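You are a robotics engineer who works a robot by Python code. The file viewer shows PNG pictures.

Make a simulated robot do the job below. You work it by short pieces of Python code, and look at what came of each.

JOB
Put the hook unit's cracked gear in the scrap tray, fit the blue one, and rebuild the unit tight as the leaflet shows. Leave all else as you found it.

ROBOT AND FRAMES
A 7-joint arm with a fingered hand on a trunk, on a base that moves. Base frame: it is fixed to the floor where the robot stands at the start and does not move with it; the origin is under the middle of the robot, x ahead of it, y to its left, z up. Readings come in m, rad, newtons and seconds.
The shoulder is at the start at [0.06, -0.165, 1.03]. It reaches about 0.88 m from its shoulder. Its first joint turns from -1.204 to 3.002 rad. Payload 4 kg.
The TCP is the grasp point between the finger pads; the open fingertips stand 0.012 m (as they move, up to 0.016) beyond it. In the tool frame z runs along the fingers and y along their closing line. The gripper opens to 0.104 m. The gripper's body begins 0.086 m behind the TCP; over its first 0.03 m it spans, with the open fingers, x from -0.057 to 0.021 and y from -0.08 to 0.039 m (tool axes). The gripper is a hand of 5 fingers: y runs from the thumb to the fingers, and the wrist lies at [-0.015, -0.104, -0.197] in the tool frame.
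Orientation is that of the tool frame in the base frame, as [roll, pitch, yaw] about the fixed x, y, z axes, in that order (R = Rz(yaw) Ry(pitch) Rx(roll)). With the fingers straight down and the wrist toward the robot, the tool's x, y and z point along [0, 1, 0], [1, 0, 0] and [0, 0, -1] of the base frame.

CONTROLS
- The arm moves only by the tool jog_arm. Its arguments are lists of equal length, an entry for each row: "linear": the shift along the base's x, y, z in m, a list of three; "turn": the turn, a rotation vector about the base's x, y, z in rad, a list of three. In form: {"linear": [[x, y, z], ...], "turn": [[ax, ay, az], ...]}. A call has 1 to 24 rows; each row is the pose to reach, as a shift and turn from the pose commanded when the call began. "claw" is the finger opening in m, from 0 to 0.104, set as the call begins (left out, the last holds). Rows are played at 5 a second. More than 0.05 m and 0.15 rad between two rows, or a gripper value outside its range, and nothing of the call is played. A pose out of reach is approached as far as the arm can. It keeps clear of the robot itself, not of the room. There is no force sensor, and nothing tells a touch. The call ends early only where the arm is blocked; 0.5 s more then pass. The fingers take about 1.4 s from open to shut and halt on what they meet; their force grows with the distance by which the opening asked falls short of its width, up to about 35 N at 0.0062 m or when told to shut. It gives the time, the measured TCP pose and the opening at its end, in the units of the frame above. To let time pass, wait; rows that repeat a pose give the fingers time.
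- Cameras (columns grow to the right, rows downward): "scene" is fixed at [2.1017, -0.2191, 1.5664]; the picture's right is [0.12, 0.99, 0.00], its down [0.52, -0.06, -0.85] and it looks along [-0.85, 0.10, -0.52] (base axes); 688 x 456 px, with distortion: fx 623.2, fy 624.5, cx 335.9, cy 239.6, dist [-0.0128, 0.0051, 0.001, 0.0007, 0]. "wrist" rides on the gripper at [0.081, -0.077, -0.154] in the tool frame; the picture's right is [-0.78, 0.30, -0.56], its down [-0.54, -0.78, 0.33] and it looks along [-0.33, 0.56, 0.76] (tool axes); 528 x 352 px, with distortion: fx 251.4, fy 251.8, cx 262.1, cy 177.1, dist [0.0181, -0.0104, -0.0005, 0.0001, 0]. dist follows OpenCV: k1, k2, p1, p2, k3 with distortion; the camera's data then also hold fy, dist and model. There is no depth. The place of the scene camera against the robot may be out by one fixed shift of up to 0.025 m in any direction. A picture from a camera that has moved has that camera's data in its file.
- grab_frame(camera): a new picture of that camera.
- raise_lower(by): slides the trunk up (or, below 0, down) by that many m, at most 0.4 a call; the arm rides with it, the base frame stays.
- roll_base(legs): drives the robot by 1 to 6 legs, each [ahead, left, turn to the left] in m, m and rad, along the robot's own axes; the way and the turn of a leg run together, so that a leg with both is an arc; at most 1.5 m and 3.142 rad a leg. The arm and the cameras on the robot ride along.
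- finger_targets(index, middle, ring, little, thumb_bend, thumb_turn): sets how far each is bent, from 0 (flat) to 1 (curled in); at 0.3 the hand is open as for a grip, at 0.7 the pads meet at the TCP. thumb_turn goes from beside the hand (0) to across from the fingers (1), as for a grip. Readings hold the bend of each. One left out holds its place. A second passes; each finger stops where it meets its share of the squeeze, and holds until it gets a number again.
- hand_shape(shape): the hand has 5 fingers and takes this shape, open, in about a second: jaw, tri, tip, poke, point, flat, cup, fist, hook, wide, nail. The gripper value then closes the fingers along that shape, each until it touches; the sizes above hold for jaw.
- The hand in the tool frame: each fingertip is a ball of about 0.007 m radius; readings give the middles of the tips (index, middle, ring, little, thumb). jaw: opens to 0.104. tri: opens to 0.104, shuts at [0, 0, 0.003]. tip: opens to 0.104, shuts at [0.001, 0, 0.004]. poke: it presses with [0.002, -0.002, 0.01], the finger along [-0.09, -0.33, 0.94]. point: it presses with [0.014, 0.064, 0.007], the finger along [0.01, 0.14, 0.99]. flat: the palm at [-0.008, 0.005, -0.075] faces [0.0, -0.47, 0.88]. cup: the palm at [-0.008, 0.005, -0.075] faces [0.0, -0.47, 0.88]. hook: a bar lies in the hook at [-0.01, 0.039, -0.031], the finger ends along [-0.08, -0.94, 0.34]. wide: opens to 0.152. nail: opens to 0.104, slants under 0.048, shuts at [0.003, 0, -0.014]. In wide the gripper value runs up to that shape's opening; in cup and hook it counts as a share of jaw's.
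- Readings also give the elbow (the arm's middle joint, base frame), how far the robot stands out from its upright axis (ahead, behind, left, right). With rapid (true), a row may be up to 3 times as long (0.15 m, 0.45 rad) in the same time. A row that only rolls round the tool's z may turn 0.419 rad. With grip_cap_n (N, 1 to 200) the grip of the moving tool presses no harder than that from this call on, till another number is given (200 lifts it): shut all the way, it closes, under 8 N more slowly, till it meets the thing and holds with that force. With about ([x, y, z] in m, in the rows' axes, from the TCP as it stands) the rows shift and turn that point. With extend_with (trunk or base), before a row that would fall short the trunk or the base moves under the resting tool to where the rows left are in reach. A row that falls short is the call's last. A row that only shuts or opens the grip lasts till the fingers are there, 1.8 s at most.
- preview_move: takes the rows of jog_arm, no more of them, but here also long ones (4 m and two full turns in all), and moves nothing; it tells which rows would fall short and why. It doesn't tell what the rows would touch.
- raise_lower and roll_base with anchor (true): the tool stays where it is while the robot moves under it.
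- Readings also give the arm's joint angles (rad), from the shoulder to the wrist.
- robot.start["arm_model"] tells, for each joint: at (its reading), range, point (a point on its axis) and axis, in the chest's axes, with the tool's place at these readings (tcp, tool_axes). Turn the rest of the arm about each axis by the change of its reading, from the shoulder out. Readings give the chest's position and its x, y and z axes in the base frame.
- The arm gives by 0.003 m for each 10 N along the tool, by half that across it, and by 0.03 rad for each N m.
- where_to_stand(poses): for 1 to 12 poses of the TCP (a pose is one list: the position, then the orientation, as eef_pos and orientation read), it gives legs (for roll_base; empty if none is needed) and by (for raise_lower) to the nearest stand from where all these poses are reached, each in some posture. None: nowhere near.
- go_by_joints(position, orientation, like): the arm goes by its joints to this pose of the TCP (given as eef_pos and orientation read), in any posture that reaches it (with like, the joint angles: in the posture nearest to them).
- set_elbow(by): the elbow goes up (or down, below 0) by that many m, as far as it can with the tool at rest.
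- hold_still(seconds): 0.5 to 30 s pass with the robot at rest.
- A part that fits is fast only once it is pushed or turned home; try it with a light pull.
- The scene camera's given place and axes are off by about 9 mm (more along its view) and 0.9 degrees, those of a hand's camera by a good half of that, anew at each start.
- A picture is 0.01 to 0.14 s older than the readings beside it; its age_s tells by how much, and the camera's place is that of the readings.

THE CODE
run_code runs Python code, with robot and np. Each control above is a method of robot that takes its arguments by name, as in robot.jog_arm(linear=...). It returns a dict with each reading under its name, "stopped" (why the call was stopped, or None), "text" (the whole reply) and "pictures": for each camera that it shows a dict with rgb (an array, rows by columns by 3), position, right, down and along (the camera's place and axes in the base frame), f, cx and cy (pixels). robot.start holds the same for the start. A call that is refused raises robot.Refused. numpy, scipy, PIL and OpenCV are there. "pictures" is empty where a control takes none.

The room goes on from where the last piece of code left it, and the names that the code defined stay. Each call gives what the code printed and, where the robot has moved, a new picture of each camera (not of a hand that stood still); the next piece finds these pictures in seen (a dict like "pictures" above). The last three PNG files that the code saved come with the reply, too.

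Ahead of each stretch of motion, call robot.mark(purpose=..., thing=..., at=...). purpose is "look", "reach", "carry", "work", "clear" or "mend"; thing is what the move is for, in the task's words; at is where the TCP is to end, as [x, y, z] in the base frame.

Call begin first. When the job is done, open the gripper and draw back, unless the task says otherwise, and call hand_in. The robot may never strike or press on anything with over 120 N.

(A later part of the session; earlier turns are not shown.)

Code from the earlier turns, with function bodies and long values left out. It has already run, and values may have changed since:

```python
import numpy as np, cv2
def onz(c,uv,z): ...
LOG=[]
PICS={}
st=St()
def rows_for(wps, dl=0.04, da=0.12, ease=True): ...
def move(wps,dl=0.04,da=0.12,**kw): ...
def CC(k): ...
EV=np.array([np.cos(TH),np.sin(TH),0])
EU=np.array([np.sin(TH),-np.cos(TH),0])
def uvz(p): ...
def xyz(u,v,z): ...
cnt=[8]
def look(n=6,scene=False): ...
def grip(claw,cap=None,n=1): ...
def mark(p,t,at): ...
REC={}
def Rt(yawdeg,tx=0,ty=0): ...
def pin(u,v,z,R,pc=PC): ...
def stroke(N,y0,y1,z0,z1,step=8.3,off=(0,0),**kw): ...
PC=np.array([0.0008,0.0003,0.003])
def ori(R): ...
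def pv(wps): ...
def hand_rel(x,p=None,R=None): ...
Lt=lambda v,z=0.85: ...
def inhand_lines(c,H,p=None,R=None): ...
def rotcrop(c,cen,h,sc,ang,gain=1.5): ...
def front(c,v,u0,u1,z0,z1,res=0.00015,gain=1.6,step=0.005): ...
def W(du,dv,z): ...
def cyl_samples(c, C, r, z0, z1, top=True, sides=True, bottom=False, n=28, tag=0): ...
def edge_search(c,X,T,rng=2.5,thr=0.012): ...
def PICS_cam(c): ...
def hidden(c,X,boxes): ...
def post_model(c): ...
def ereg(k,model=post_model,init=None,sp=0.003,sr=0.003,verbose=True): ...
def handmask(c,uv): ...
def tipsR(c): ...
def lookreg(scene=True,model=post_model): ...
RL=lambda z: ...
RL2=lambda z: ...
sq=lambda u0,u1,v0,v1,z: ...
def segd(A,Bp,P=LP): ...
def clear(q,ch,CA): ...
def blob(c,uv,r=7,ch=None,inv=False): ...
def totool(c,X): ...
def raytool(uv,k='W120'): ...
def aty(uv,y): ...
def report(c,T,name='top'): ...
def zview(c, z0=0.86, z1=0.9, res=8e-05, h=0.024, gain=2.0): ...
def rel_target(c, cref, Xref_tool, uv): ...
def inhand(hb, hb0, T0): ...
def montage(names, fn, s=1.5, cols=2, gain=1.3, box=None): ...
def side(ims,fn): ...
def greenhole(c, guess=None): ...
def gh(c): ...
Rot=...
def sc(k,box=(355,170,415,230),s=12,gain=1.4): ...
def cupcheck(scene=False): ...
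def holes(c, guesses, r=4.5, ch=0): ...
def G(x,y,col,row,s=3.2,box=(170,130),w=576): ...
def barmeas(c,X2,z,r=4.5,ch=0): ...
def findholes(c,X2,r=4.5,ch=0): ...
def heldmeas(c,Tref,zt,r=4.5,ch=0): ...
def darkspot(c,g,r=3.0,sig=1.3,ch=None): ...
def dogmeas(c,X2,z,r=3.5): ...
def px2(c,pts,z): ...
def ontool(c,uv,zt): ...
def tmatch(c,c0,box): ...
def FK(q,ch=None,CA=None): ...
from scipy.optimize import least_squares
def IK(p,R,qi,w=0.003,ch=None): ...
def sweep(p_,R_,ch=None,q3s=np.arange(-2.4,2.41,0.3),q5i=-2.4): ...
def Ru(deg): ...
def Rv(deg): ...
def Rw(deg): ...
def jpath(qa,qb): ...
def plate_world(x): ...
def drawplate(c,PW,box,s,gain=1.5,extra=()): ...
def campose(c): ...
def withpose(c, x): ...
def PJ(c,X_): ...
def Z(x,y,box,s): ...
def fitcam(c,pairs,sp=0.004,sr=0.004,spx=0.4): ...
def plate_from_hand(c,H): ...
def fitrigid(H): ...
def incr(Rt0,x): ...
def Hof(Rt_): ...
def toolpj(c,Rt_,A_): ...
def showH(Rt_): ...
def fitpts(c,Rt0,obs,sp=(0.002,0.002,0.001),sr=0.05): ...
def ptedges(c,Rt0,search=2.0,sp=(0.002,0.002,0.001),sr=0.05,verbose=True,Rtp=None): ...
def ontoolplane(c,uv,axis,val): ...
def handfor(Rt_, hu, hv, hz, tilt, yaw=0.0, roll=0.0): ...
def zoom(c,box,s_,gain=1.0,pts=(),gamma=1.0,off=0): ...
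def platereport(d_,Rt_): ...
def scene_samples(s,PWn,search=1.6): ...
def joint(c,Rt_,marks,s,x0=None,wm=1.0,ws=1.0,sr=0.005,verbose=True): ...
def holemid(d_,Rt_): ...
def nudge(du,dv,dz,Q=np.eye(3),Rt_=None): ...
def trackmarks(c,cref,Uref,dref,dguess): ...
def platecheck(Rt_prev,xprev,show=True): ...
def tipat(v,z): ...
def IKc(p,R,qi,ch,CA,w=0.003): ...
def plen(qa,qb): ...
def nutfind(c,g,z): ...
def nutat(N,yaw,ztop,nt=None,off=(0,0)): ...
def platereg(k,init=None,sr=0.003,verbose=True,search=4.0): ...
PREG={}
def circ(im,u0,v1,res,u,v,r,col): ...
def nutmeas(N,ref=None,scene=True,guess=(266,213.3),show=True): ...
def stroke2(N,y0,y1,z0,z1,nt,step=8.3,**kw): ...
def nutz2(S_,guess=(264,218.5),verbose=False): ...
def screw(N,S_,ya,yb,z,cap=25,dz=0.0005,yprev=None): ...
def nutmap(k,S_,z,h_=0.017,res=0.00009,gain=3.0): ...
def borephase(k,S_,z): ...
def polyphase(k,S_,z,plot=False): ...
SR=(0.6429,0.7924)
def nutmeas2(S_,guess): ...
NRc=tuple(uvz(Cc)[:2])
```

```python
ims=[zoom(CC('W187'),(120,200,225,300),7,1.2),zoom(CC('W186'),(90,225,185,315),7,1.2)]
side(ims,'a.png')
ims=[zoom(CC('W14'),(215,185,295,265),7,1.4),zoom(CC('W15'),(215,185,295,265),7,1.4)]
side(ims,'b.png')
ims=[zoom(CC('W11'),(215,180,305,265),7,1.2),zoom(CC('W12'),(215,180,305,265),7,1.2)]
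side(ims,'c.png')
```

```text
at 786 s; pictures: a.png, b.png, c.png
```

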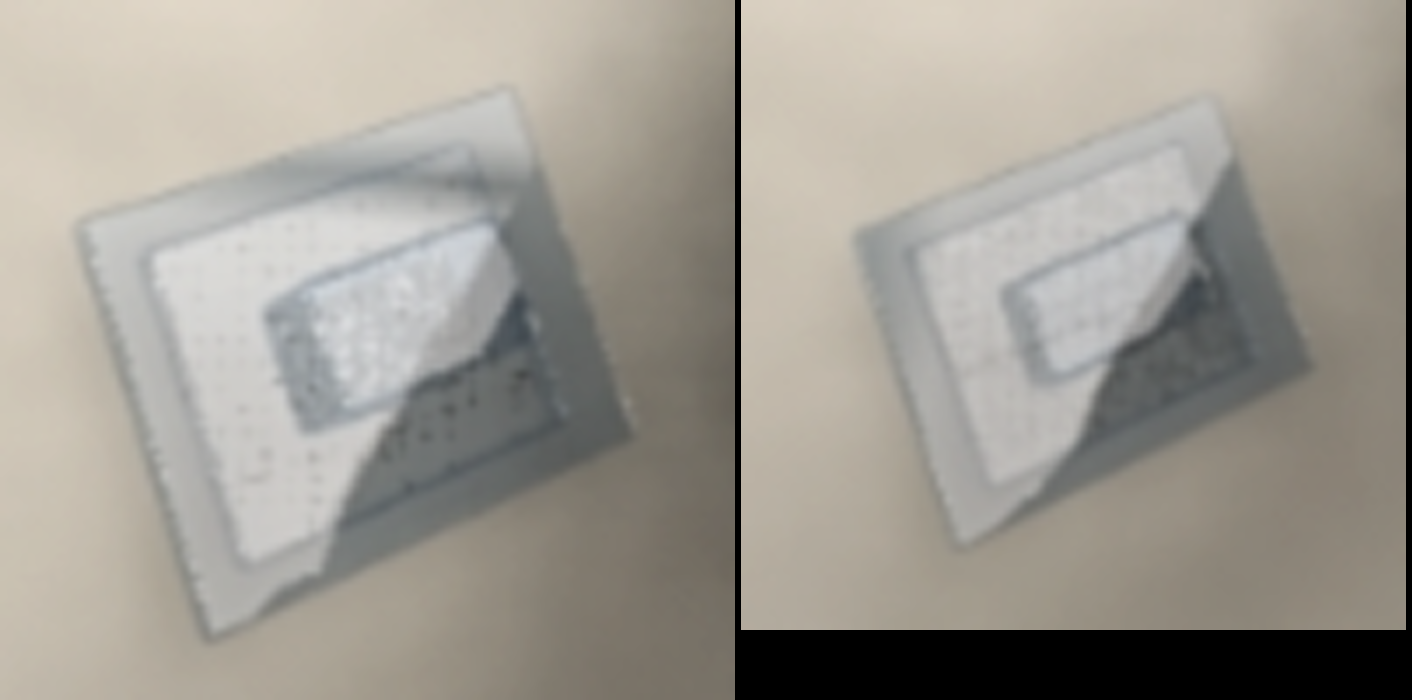

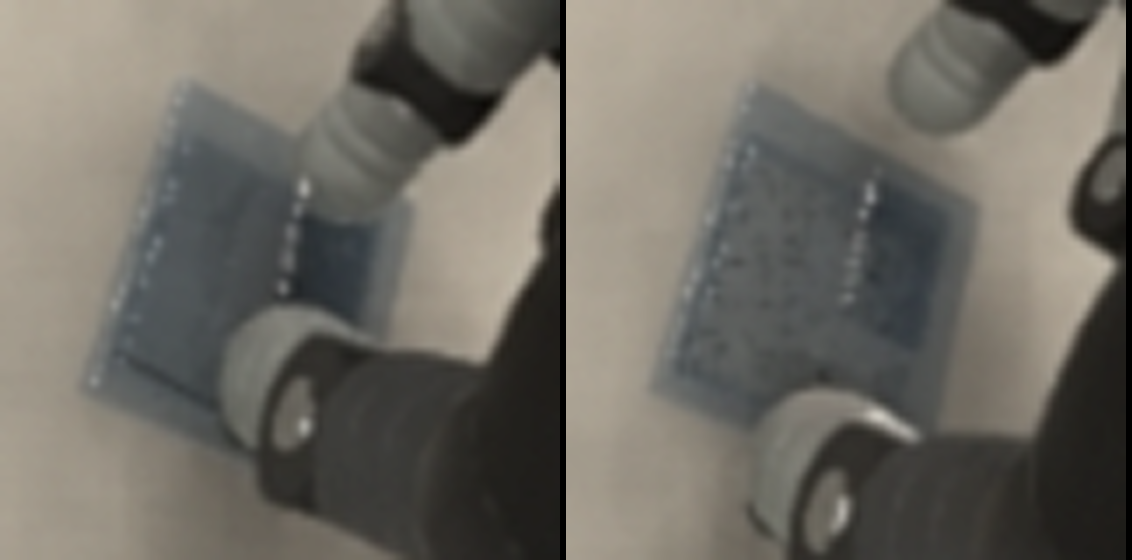

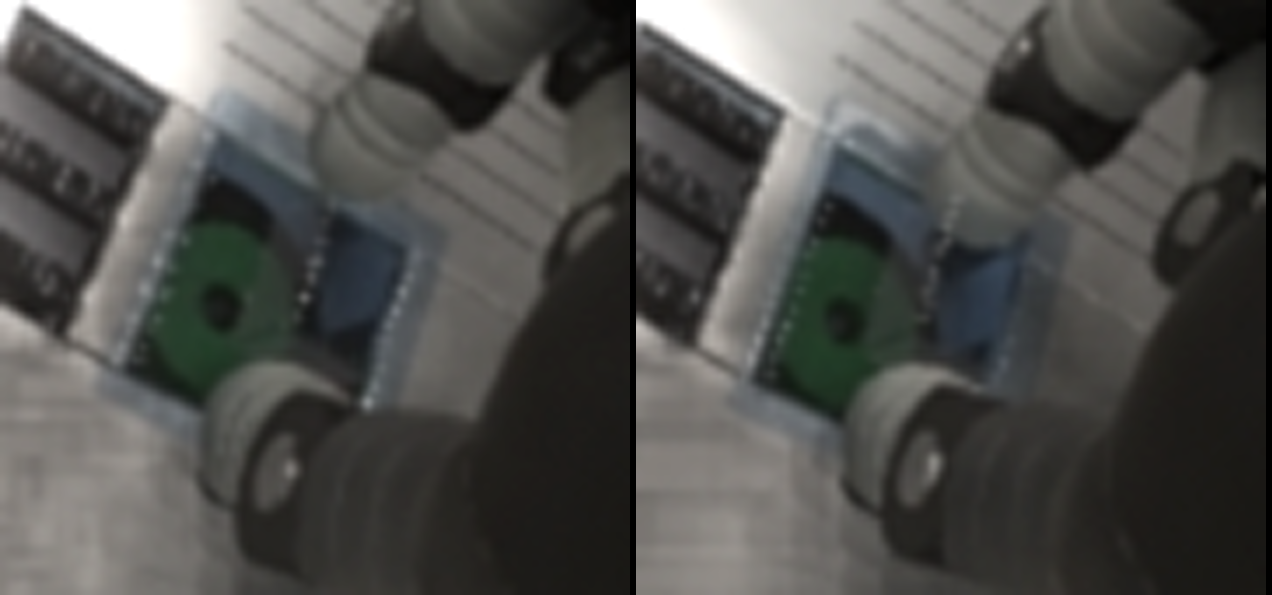

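```python
def zp2(pt,box,s_,ox=0): return np.array([(pt[0]-ox+0.5)/s_-0.5+box[0],(pt[1]+0.5)/s_-0.5+box[1]])
def quad(c,pts,box,s_,z,ox=0,name=''):
    X=np.array([uvz(onz(c,zp2(p,box,s_,ox),z)) for p in pts])
    d=np.roll(X,-1,0)-X
    print(name,'z',z,'centre',np.round(X.mean(0)[:2],4),'sides',np.round(np.linalg.norm(d,axis=1)*1000,1),'dirs',np.round(np.degrees(np.arctan2(d[:,1],d[:,0])),1))
    return X
c=CC('W187');b=(120,200)
quad(c,[(75,225),(513,85),(635,437),(210,645)],b,7,0.855,name='187 flange')
quad(c,[(145,255),(470,145),(565,422),(245,570)],b,7,0.851,name='187 plug')
for z in (0.864,0.867,0.870): quad(c,[(310,285),(495,215),(535,335),(345,420)],b,7,z,name='187 knob top')
c=CC('W186');b=(90,225)
quad(c,[(852,235),(1215,93),(1315,368),(960,552)],b,7,0.855,741,name='186 flange')
quad(c,[(912,250),(1180,143),(1255,365),(990,492)],b,7,0.851,741,name='186 plug')
c=CC('W15');b=(215,185)
quad(c,[(750,80),(982,205),(925,490),(647,388)],b,7,0.855,566,name='15 flange (3rd guess)')
c=CC('W11');b=(215,180)
quad(c,[(222,92),(447,228),(385,520),(95,385)],b,7,0.9355,0,name='11 flange (3rd guess)')
print(PICS['W15'].keys())
print([ (i,l) for i,l in enumerate(LOG)][:0], type(LOG), len(LOG))
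print(st.r['joint angles'], [j['range'] for j in robot.start['arm_model']['joints']] if 'joints' in robot.start['arm_model'] else robot.start['arm_model'])
```

```text
187 flange z 0.855 centre [0.278 0.645] sides [40.1 35.7 39.5 35.7] dirs [   4.5  -86.7 -175.6   94.4]
187 plug z 0.851 centre [0.2783 0.6451] sides [30.4 28.1 30.2 27.9] dirs [   4.5  -86.5 -175.9   93.9]
187 knob top z 0.864 centre [0.2795 0.6453] sides [16.9 11.2 17.5 11.4] dirs [   4.8  -87.  -174.6   90.3]
187 knob top z 0.867 centre [0.2784 0.6451] sides [16.6 11.  17.1 11.2] dirs [   4.8  -87.  -174.6   90.3]
187 knob top z 0.87 centre [0.2774 0.6449] sides [16.3 10.8 16.8 11. ] dirs [   4.8  -87.  -174.6   90.3]
186 flange z 0.855 centre [0.2781 0.6441] sides [39.7 35.5 39.5 35.6] dirs [   4.4  -86.1 -175.5   94.3]
186 plug z 0.851 centre [0.2782 0.644 ] sides [29.8 28.3 29.6 27.9] dirs [   4.1  -87.2 -176.8   93.3]
15 flange (3rd guess) z 0.855 centre [0.2778 0.643 ] sides [36.1 37.8 37.2 40.2] dirs [ -85.2 -175.9   98.5    2.6]
11 flange (3rd guess) z 0.9355 centre [0.588  0.7403] sides [35.3 37.6 39.5 39.1] dirs [ -87.9 -174.8   94.3   -1.1]
dict_keys(['position', 'right', 'down', 'along', 'f', 'cx', 'cy', 'fy', 'dist', 'model', 'age_s', 'rgb', 'tcp', 'R', 'tips', 'cmd', 'gap', 'tcpc'])
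[] <class 'list'> 379
[1.513, 0.728, -1.93, 1.384, -1.592, 1.852, -0.07] {'at': [1.94273, 0.25866, -1.40935, 1.30725, -1.85127, 1.58476, -2.11674], 'range': [[-1.15192, 2.96706], [-0.40143, 2.56563], [-2.56563, 2.56563], [0.03491, 2.51327], [-2.86234, 2.86234], [-2.00713, 2.00713], [-3.00197, 3.00197]], 'point': [[0.0568, -0.0937, 0.0002], [0.0568, -0.1637, 0.0003], [0.1485, -0.1897, 0.0365], [0.3661, -0.2314, 0.1256], [0.424, -0.1537, 0.1645], [0.5119, 0.0323, 0.2351], [0.5453, 0.0323, 0.1914]], 'axis': [[0.0, -1.0, 0.0013], [0.3663, -0.0012, -0.9305], [0.8996, -0.2553, 0.3544], [-0.3998, -0.1542, 0.9036], [0.4043, 0.8551, 0.3247], [-0.6799, 0.5184, -0.5187], [0.6061, -0.0009, -0.7954]], 'slides': [False, False, False, False, False, False, False], 'tcp': [0.6174, 0.0471, 0.0384], 'tool_axes': [[-0.0003, 1.0, -0.0013], [1.0, 0.0003, 0.0054], [0.0054, -0.0013, -1.0]]}
at 786 s; pictures: none, as the robot has not moved
```

```python
for k in ['W186','W187','W212']:
    R=PICS[k]['cmd'][1]; print(k,np.round(uvz(PICS[k]['cmd'][0]),4),np.degrees(np.arctan2(-(R[:,1]@EU),R[:,1]@EV)))
print(PC)
RL=Rt(4,-3)
wps=[(st.p+[0,0,0.03],st.R),(xyz(0.56,0.755,0.995),Rt(-100,-2)),(xyz(0.42,0.70,0.985),Rt(-45,-3)),(xyz(0.31,0.655,0.93),Rt(-5,-3)),(pin(0.278,0.645,0.892,RL),RL)]
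print(pv(wps+[(pin(0.278,0.645,0.866,RL),RL)]))
q=np.array(st.r['joint angles'])
for p,R in rows_for(wps,0.04,0.14)+[(pin(0.278,0.645,0.866,RL),RL)]:
    q,e1,e2,pts=IK(p,R,q); print(np.round(uvz(p),3),np.round(q,2),round(e1,4),round(e2,3))
print(st.r['fingertips'])
```

```text
W186 [0.3551 0.6445 0.9335] -44.927780238846736
W187 [0.3485 0.6432 0.8632] -43.0
W212 [0.275  0.7287 0.8825] -29.999999999999996
[0.0008 0.0003 0.003 ]
every row is in reach
[0.644 0.791 0.969] [ 1.55  0.74 -1.92  1.4  -1.58  1.88 -0.07] 0.0 0.0
[0.632 0.785 0.982] [ 1.58  0.75 -1.92  1.49 -1.6   1.9  -0.09] 0.0 0.0
[0.614 0.778 0.985] [ 1.59  0.74 -1.94  1.59 -1.65  1.9  -0.12] 0.0 0.0
[0.597 0.771 0.988] [ 1.61  0.73 -1.95  1.69 -1.69  1.89 -0.15] 0.0 0.0
[0.58  0.763 0.991] [ 1.62  0.72 -1.96  1.77 -1.73  1.89 -0.19] 0.0 0.0
[0.562 0.756 0.995] [ 1.63  0.7  -1.97  1.86 -1.78  1.88 -0.22] 0.0 0.0
[0.543 0.748 0.994] [ 1.64  0.68 -1.98  1.93 -1.82  1.87 -0.25] 0.0 0.0
[0.523 0.74  0.992] [ 1.64  0.64 -1.99  1.99 -1.87  1.86 -0.28] 0.0 0.0
[0.503 0.733 0.991] [ 1.64  0.61 -2.    2.05 -1.92  1.85 -0.32] 0.0 0.0
[0.483 0.725 0.989] [ 1.65  0.57 -2.02  2.11 -1.97  1.84 -0.35] 0.0 0.0
[0.463 0.717 0.988] [ 1.65  0.53 -2.03  2.16 -2.03  1.83 -0.39] 0.0 0.0
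[0.443 0.709 0.987] [ 1.65  0.48 -2.05  2.2  -2.08  1.81 -0.43] 0.0 0.0
[0.423 0.701 0.985] [ 1.65  0.44 -2.06  2.24 -2.13  1.79 -0.48] 0.0 0.0
[0.402 0.693 0.976] [ 1.64  0.39 -2.09  2.26 -2.2   1.76 -0.52] 0.0 0.0
[0.38  0.684 0.965] [ 1.62  0.33 -2.12  2.27 -2.28  1.73 -0.56] 0.0 0.0
[0.359 0.675 0.954] [ 1.61  0.28 -2.15  2.27 -2.35  1.69 -0.6 ] 0.0 0.0
[0.337 0.666 0.944] [ 1.6   0.23 -2.19  2.27 -2.43  1.64 -0.65] 0.0 0.0
[0.316 0.657 0.933] [ 1.59  0.17 -2.22  2.26 -2.5   1.59 -0.7 ] 0.0 0.0
[0.291 0.65  0.909] [ 1.55  0.11 -2.27  2.21 -2.58  1.53 -0.75] 0.0 0.0
[0.278 0.646 0.895] [ 1.52  0.07 -2.29  2.17 -2.63  1.49 -0.77] 0.0 0.0
[0.278 0.646 0.869] [ 1.47  0.06 -2.33  2.11 -2.68  1.47 -0.76] 0.0 0.0
[[0.0017, 0.0175, 0.0043], [-0.0083, -0.0017, -0.0588], [-0.0253, -0.0032, -0.0657], [-0.0367, -0.0059, -0.0699], [-0.0049, -0.0168, 0.0016]]
at 786 s; pictures: scene, wrist
```

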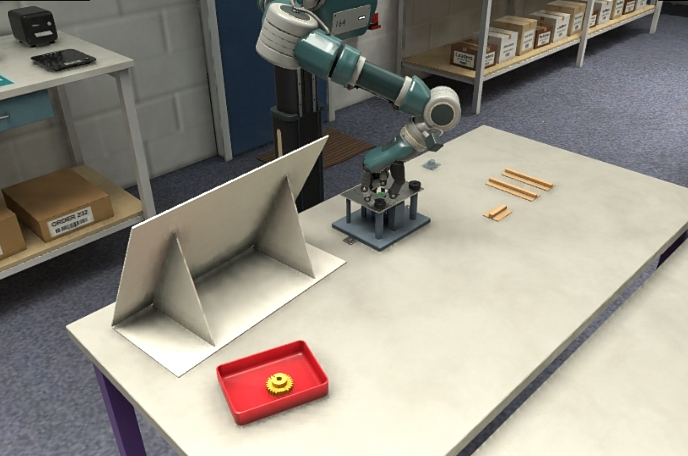

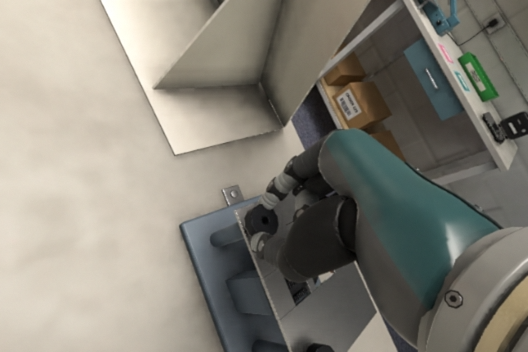

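```python
mark('clear','right thumb nut',st.p+[0,0,0.03])
grip(0.038,12)
mark('reach','clear lid',pin(0.278,0.645,0.8665,RL))
wps=[(st.p+[0,0,0.032],st.R),(xyz(0.56,0.755,0.997),Rt(-100,-2)),(xyz(0.42,0.70,0.985),Rt(-45,-3)),(xyz(0.30,0.652,0.925),Rt(-2,-3)),(pin(0.278,0.645,0.890,RL),RL)]
move(wps,0.035,0.13)
c=look(6,True)
X=[xyz(0.278+a*np.cos(0.073)-b*np.sin(0.073),0.645+a*np.sin(0.073)+b*np.cos(0.073),0.855) for a,b in [(-.0198,.0178),(.0198,.0178),(.0198,-.0178),(-.0198,-.0178)]]
side([zoom(c,(190,170,310,290),7,1.3,X)],'a.png')
```

```text
gap 0.0388 bend [0.54, 0.93, 0.96, 0.97, 0.54, 1.0] None
t 792.5 stop None pos [0.6807, 0.1839, 0.8923] err mm [ 1.1  1.9 -0.8] rot err [ 0.001 -0.004  0.002] gap 0.0388 q [1.424, 0.138, -2.224, 2.164, -2.693, 1.553, -0.874] elbow [0.8701, -0.0012, 1.2327] chest [0.4442, -0.089, 1.2936]
W233 cmd [0.2782 0.6462 0.8931] eef-cmd [-0.8  2.1 -0.8] cam-cmd [-2.2  2.7 -1. ] rot [ 5. -2.  0.] gap 0.0388 tips [-0.0002, 0.0261, 0.0041] [0.0005, -0.0267, 0.0035]
at 793 s; pictures: scene, wrist, a.png
```

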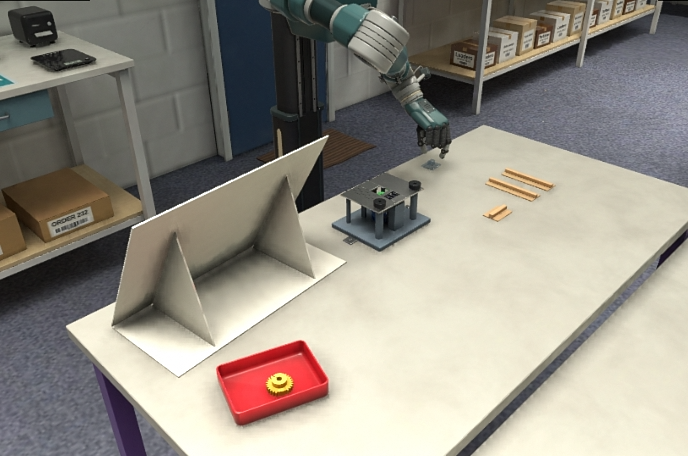

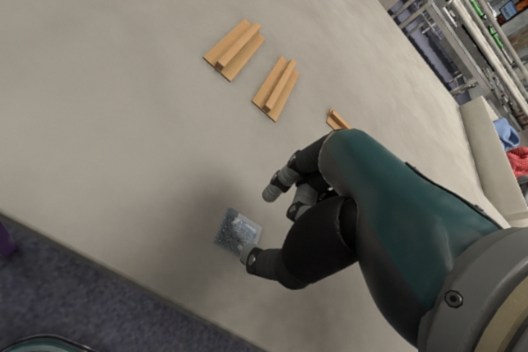

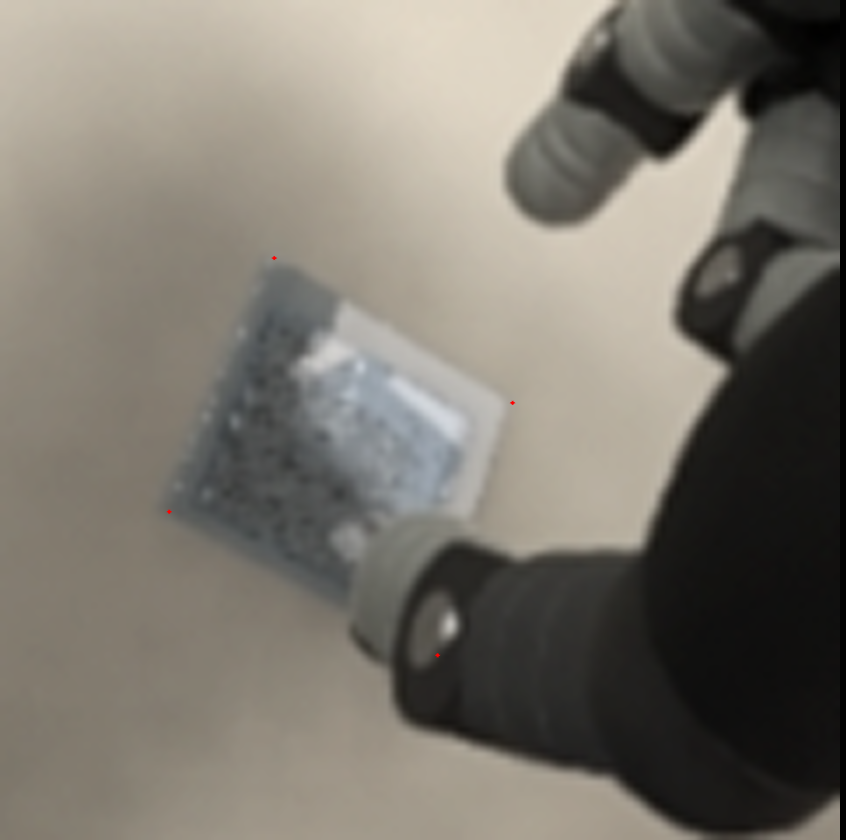

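```python
b=(190,170)
P=[(268,253),(510,398),(156,511)]
Xw=np.array([onz(c,zp2(p,b,7),0.855) for p in P])
ctr=(Xw[1]+Xw[2])/2
print(np.round(uvz(ctr),4),[np.round(np.linalg.norm(Xw[0]-Xw[i])*1000,1) for i in (1,2)], [np.round(np.degrees(np.arctan2((Xw[i]-Xw[0])@EV,(Xw[i]-Xw[0])@EU)),1) for i in (1,2)])
print('tcp cam',np.round(uvz(PICS['W233']['tcpc']),4),'cmd',np.round(uvz(st.p),4))
```

```text
[0.277  0.6448 0.855 ] [np.float64(40.0), np.float64(36.4)] [np.float64(4.6), np.float64(-86.6)]
tcp cam [0.276  0.6489 0.8921] cmd [0.2782 0.6462 0.8931]
at 793 s; pictures: none, as the robot has not moved
```

```python
LC=(0.2792,0.6422)
move([(pin(*LC,0.878,RL),RL),(pin(*LC,0.8665,RL),RL)],0.007,0.1,claw=0.022,grip_cap_n=10)
c=look(6)
X=[xyz(0.277+a*np.cos(0.073)-b*np.sin(0.073),0.6448+a*np.sin(0.073)+b*np.cos(0.073),0.855) for a,b in [(-.0198,.0178),(.0198,.0178),(.0198,-.0178),(-.0198,-.0178)]]
side([zoom(c,(205,170,305,280),8,1.3,X)],'a.png')
```

```text
t 793.9 stop None pos [0.6782, 0.1804, 0.8696] err mm [0.1 1.1 0. ] rot err [ 0.001 -0.004  0.002] gap 0.0212 q [1.358, 0.147, -2.238, 2.124, -2.752, 1.552, -0.887] elbow [0.8695, -0.0064, 1.2074] chest [0.4433, -0.0884, 1.2903]
W234 cmd [0.2794 0.6434 0.8696] eef-cmd [-0.8  0.8  0. ] cam-cmd [-2.5  2.2 -0.9] rot [ 3. -1.  2.] gap 0.0212 tips [-0.0007, 0.0184, 0.0038] [0.0002, -0.0189, 0.0028]
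at 794 s; pictures: scene, wrist, a.png
```

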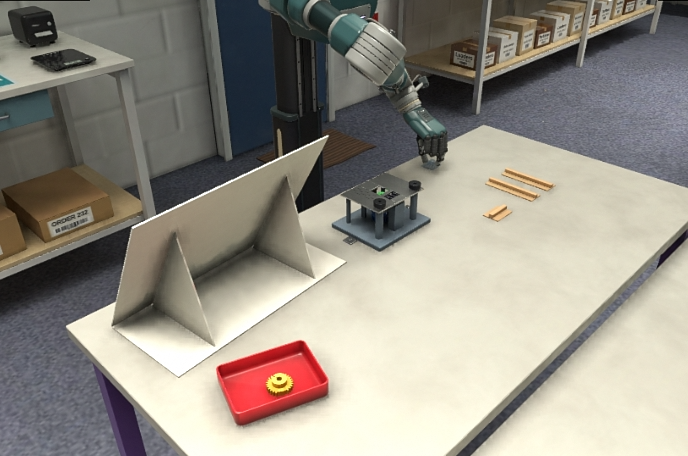

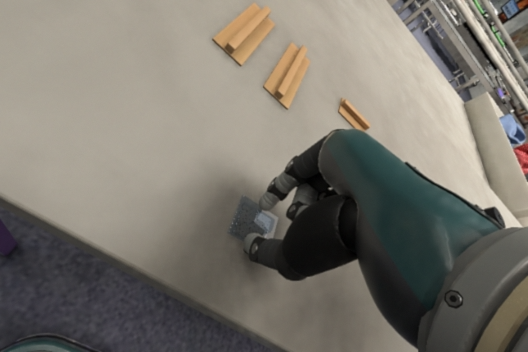

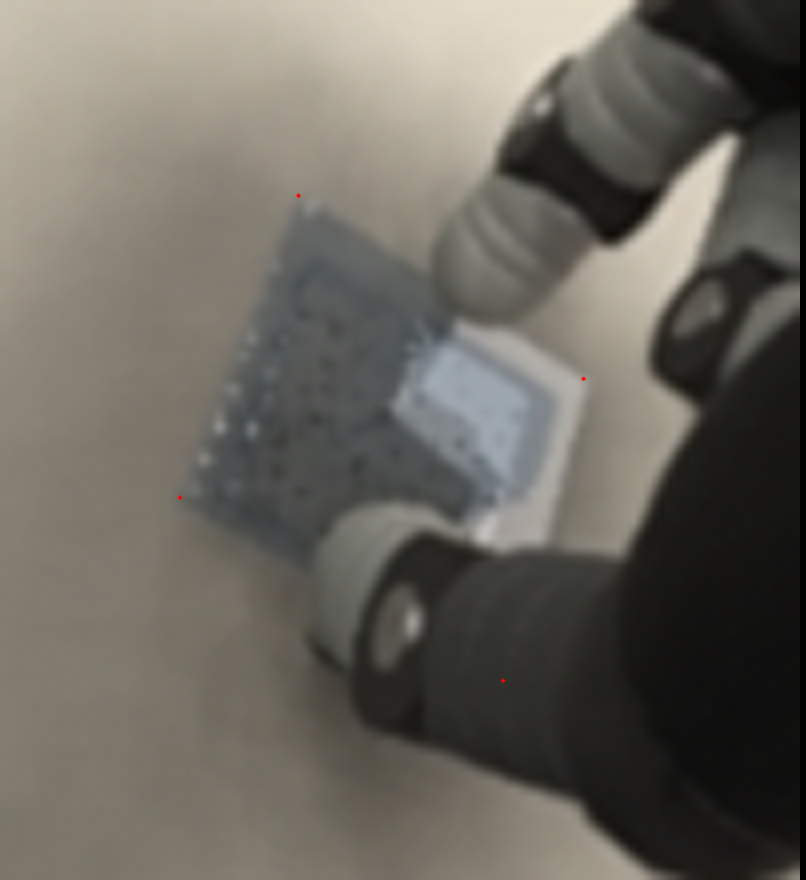

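```python
grip(0.0,12)
c=look(6)
side([zoom(c,(205,170,305,280),8,1.3,X)],'a.png')
```

```text
gap 0.0071 bend [0.65, 0.93, 0.95, 0.96, 0.68, 1.0] None
W235 cmd [0.2794 0.6434 0.8696] eef-cmd [-0.8  0.9  0.5] cam-cmd [-2.8  2.  -0.7] rot [ 4. -3.  1.] gap 0.0071 tips [0.0019, 0.0122, 0.0051] [-0.0005, -0.0109, 0.0031]
at 795 s; pictures: scene, wrist, a.png
```

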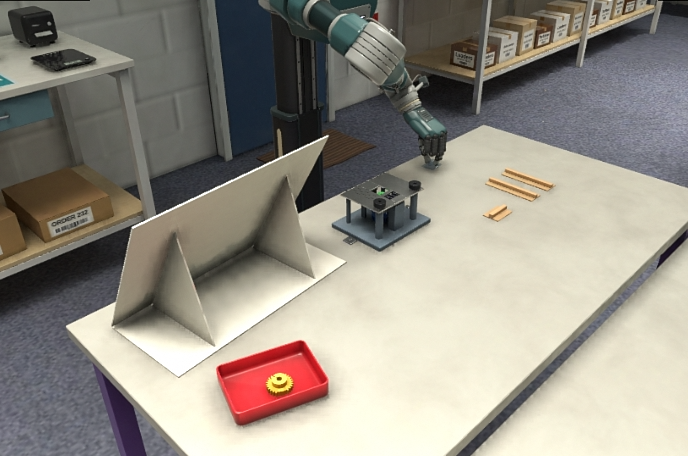

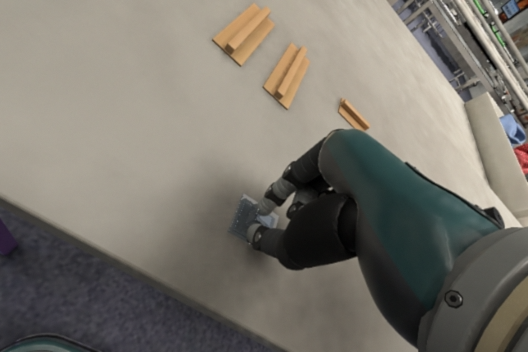

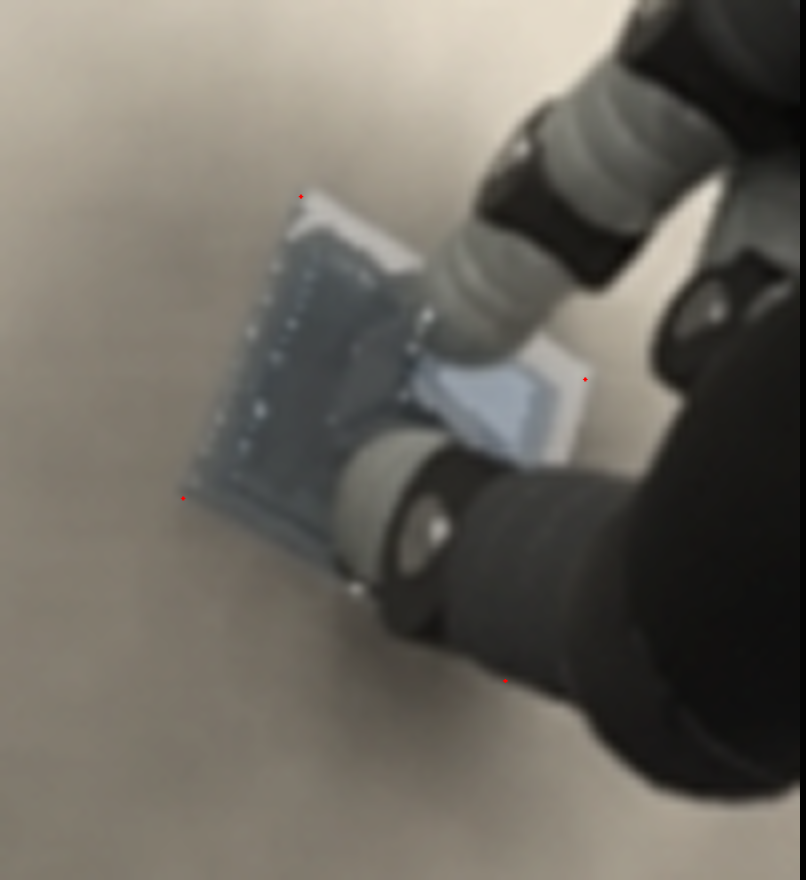

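```python
b=(205,170)
P=[(307,182),(598,371),(180,490)]
Xw=np.array([onz(c,zp2(p,b,8),0.8553) for p in P]); ctr=(Xw[1]+Xw[2])/2
ang=[np.degrees(np.arctan2((Xw[i]-Xw[0])@EV,(Xw[i]-Xw[0])@EU)) for i in (1,2)]
print(np.round(uvz(ctr),4),[np.round(np.linalg.norm(Xw[0]-Xw[i])*1000,1) for i in (1,2)],np.round(ang,1))
LT=totool(c,ctr); LCT=np.array([totool(c,x) for x in Xw]); print('lid centre in tool',np.round(LT*1000,1))
lyaw=(ang[0]+ang[1]+90)/2; print('lid yaw',lyaw)
RU=Rt(4-lyaw,-3)
tgt=xyz(0.587+0.002,0.7427-0.002,0.9355+0.001)
PU=tgt-RU@LT; print(np.round(uvz(PU),4))
mark('carry','clear lid',PU)
wps=[(st.p+[0,0,0.03],st.R),(xyz(0.36,0.665,0.965),Rt(3,-3)),(xyz(0.46,0.70,0.995),Rt(1.5,-3)),(PU+[0,0,0.036]-0.02*EU,RU),(PU+[0,0,0.025],RU),(PU+[0,0,0.014],RU)]
move(wps,0.025,0.1)
c=look(8,True); k='W%d'%cnt[0]
d_=platereg(k)
side([zoom(c,(205,170,305,280),8,1.3)],'a.png')
```

```text
[0.2772 0.6458 0.8553] [np.float64(40.8), np.float64(36.9)] [  4.1 -86.8]
lid centre in tool [-0.6 -0.3 13.5]
lid yaw 3.617732695870856
[0.5884 0.7403 0.95  ]
t 799.1 stop None pos [0.9466, -0.0033, 0.9635] err mm [ 1.  -0.1 -0.5] rot err [0.001 0.    0.   ] gap 0.0046 q [1.641, 1.337, -2.138, 2.26, -2.644, 0.897, -1.768] elbow [0.8676, -0.3777, 1.2858] chest [0.4456, -0.0916, 1.2874]
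W236 cmd [0.5884 0.7403 0.964 ] eef-cmd [ 0.7  0.7 -0.5] cam-cmd [0.1 1.  0.2] rot [1. 0. 1.] gap 0.0046 tips [0.0012, 0.0106, 0.0039] [0.0, -0.0106, 0.0031]
W236 n 95 mad 0.18 tcp [0.588  0.7433 0.9632] -cmd [-0.4  3.  -0.9] x [-0.5  2.  -1.1 -7.   0.  -0.8]
at 799 s; pictures: scene, wrist, a.png
```

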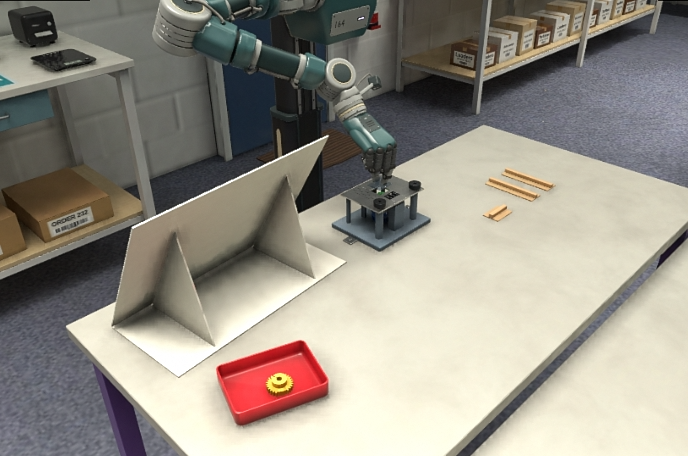

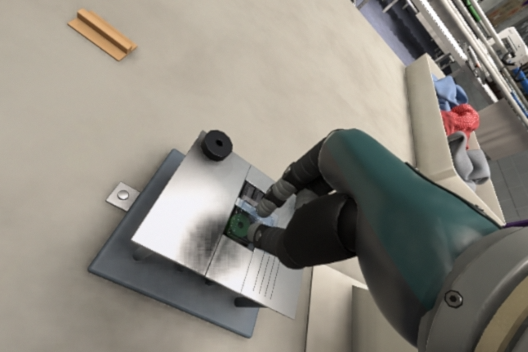

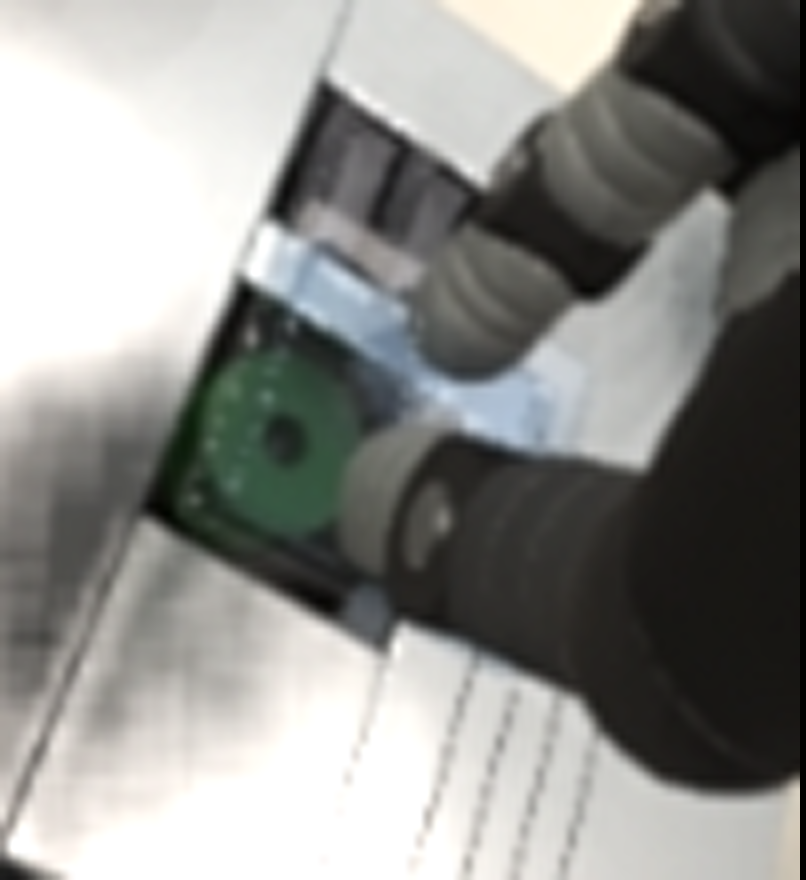

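```python
d_=PREG['W236']
Wn=[xyz(u,v,0.9335) for u,v in [(0.571,0.7577),(0.603,0.7577),(0.603,0.7277),(0.571,0.7277)]]
Xl=[d_['tcpr']+d_['Rr']@x for x in list(LCT)+[LCT[1]+LCT[2]-LCT[0]]]
print(np.round([uvz(x) for x in Xl],4))
box=(218,186,290,262)
a=zoom(d_,box,11,1.0,Wn+Xl)
rgb=d_['rgb'].astype(float); bl=(rgb[...,2]-rgb[...,0]); 
bl=np.clip(128+bl*5,0,255).astype('u1')
e=dict(d_); e['rgb']=np.dstack([bl]*3)
b2=zoom(e,box,11,1.0,Xl)
side([a,b2],'a.png')
side([zoom(d_,box,11,1.0,gamma=0.5),zoom(CC('W235'),box,11,1.3)],'b.png')
```

```text
[[0.5684 0.7619 0.9495]
 [0.6092 0.7622 0.9494]
 [0.568  0.725  0.9499]
 [0.6089 0.7253 0.9498]]
at 799 s; pictures: a.png, b.png
```

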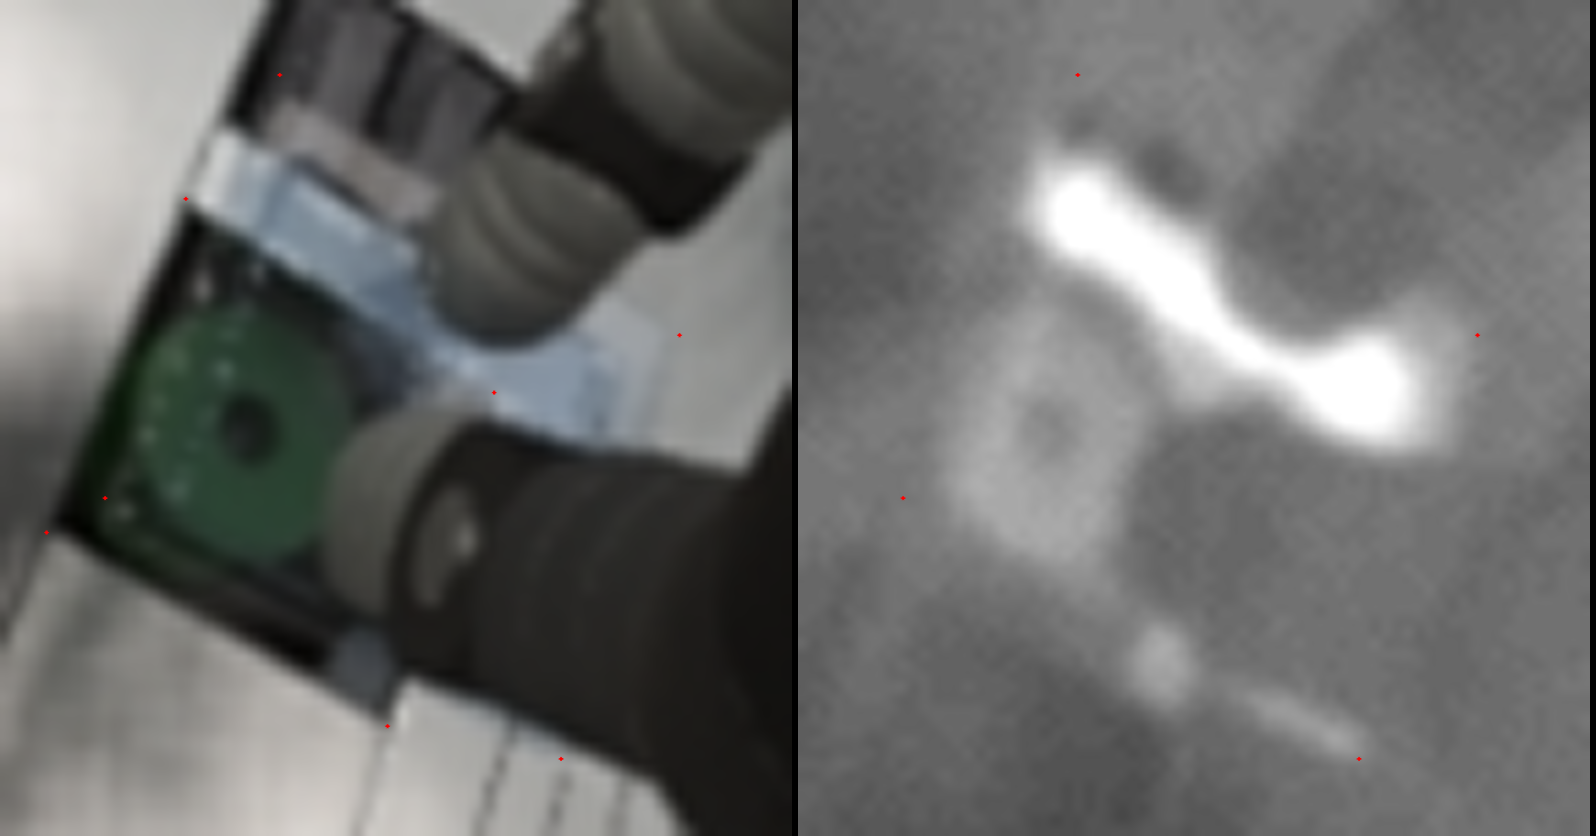

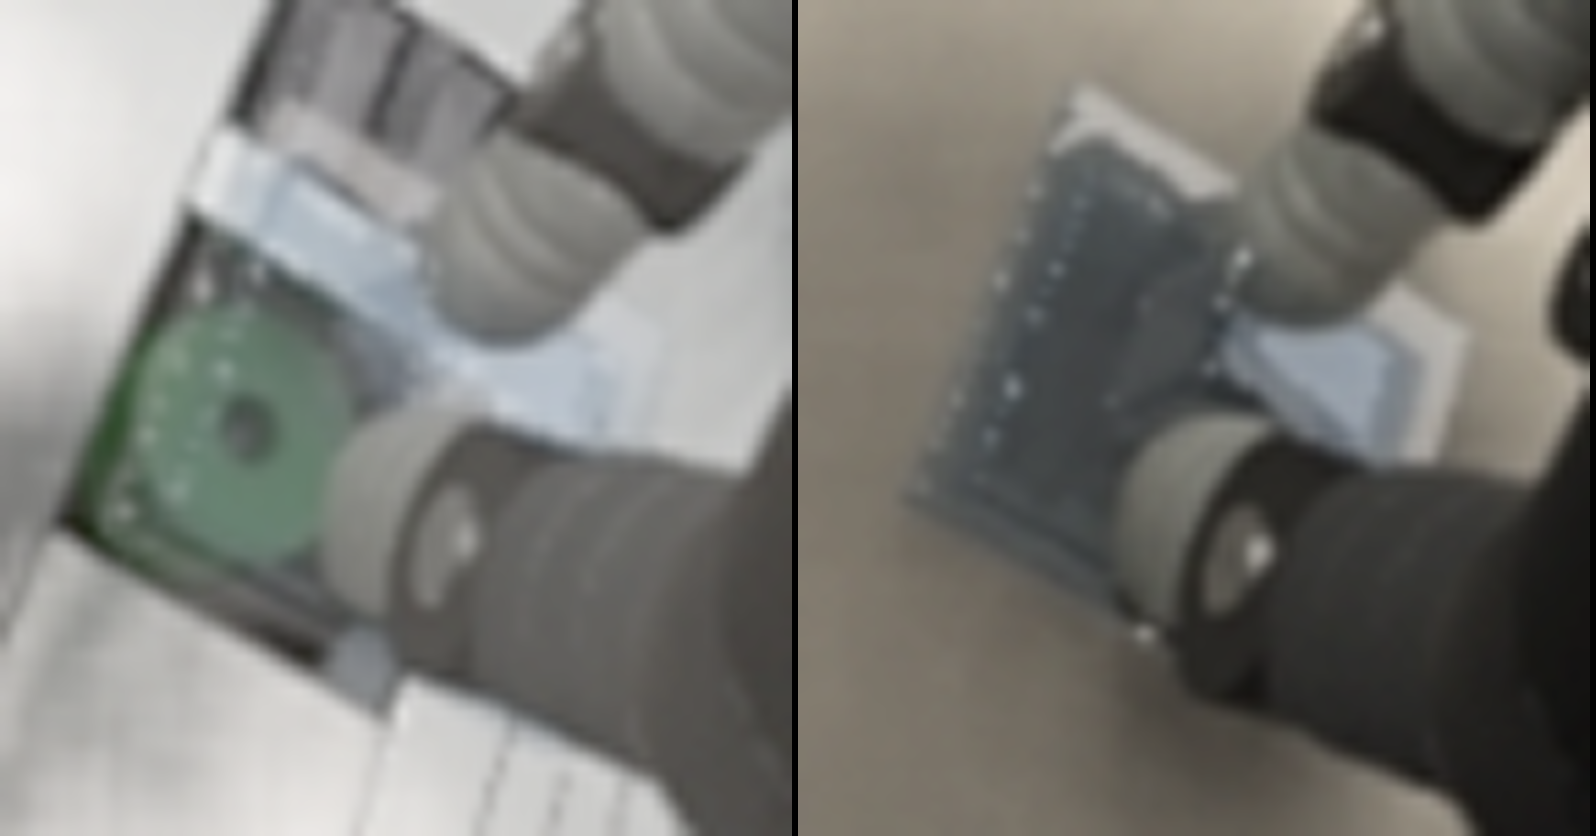

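```python
def lidfit(d_,P,box,s_,prior=0.3):
    uv=np.array([zp2(p,box,s_) for p in P if p is not None]); idx=[i for i,p in enumerate(P) if p is not None]
    C4=np.array([[-.0200,.0180,0],[.0200,.0180,0],[.0200,-.0180,0],[-.0200,-.0180,0]]); B=np.c_[EU,EV,[0,0,1]]
    knob=np.array([0,0,0.009])
    c0=d_['tcpr']+d_['Rr']@LT
    def mk(x):
        Rl=B@Rot.from_rotvec(x[3:]).as_matrix(); k_=c0+B@knob+B@x[:3]
        return k_-Rl@knob,Rl
    def f(x):
        ct,Rl=mk(x); return np.r_[(PJ(d_,ct+C4[idx]@Rl.T)-uv).ravel()/0.5, x[:3]/0.0012, x[3:]/0.08]
    s=least_squares(f,np.zeros(6),x_scale=[1e-3]*3+[1e-2]*3); ct,Rl=mk(s.x)
    print('shift mm',np.round(s.x[:3]*1000,1),'rot deg (u,v,z)',np.round(np.degrees(s.x[3:]),1),'res',np.round(s.fun[:2*len(idx)]*0.5,2),'centre',np.round(uvz(ct),4),'plug bottom',np.round(uvz(ct-Rl[:,2]*0.005),4))
    return ct,Rl
ct,Rl=lidfit(d_,[(283,97),(661,326),(557,757),(97,520)],box,11)
ct,Rl=lidfit(d_,[(283,97),(661,326),(557,757),None],box,11)
ct,Rl=lidfit(d_,[(280,82),(673,330),None,(105,497)],box,11)
```

```text
shift mm [ 0.3 -0.8 -1. ] rot deg (u,v,z) [2.7 0.3 2.1] res [-1.05 -0.76  0.72  0.5  -0.38  0.04  0.77  0.07] centre [0.5888 0.7432 0.9486] plug bottom [0.5888 0.7434 0.9436]
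shift mm [ 1.4 -0.9 -0.7] rot deg (u,v,z) [2.2 3.8 3.9] res [-0.36 -0.55  0.12  0.26  0.18  0.08] centre [0.5894 0.7431 0.949 ] plug bottom [0.589  0.7433 0.944 ]
shift mm [-0.2 -0.  -0.4] rot deg (u,v,z) [ 1.2 -0.6  0.3] res [-0.21 -0.31  0.11  0.21  0.14  0.08] centre [0.5885 0.7437 0.9492] plug bottom [0.5886 0.7438 0.9442]
at 799 s; pictures: none, as the robot has not moved
```

```python
Q=Rot.from_rotvec(np.radians(-1.5)*EU+np.radians(-2.2)*np.array([0,0,1])).as_matrix()
cl=xyz(0.5889,0.7433,0.9488)
new=xyz(0.5872,0.7427,0.9405)
RU2=Q@st.R; P2=new+Q@(st.p-cl)
print(np.round(uvz(P2),4))
move([(P2+[0,0,0.003],RU2),(P2,RU2)],0.003,0.03)
c=look(8); k='W%d'%cnt[0]; platereg(k); d_=PREG[k]
Xl=[xyz(0.5872+a,0.7427+b_,0.9405) for a,b_ in [(-.02,.018),(.02,.018),(.02,-.018),(-.02,-.018)]]
side([zoom(d_,box,11,1.0,Wn+Xl),zoom(d_,box,11,1.0,gamma=0.55)],'a.png')
```

```text
[0.5866 0.7401 0.9558]
t 800.0 stop None pos [0.9448, -0.0013, 0.9554] err mm [ 0.4  0.6 -0.4] rot err [-0.003 -0.    -0.002] gap 0.0046 q [1.621, 1.297, -2.135, 2.248, -2.635, 0.942, -1.717] elbow [0.8749, -0.3663, 1.2843] chest [0.4457, -0.0913, 1.2874]
W237 cmd [0.5866 0.7401 0.9558] eef-cmd [-0.2  0.7 -0.4] cam-cmd [-0.8  1.6 -0.8] rot [-3. -2. -2.] gap 0.0046 tips [0.0012, 0.0106, 0.0039] [0.0, -0.0106, 0.0031]
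W237 n 84 mad 0.21 tcp [0.5848 0.7424 0.9548] -cmd [-1.8  2.2 -1. ] x [ -0.9   0.7  -0.2 -10.5   0.2  -0.6]
at 800 s; pictures: scene, wrist, a.png
```

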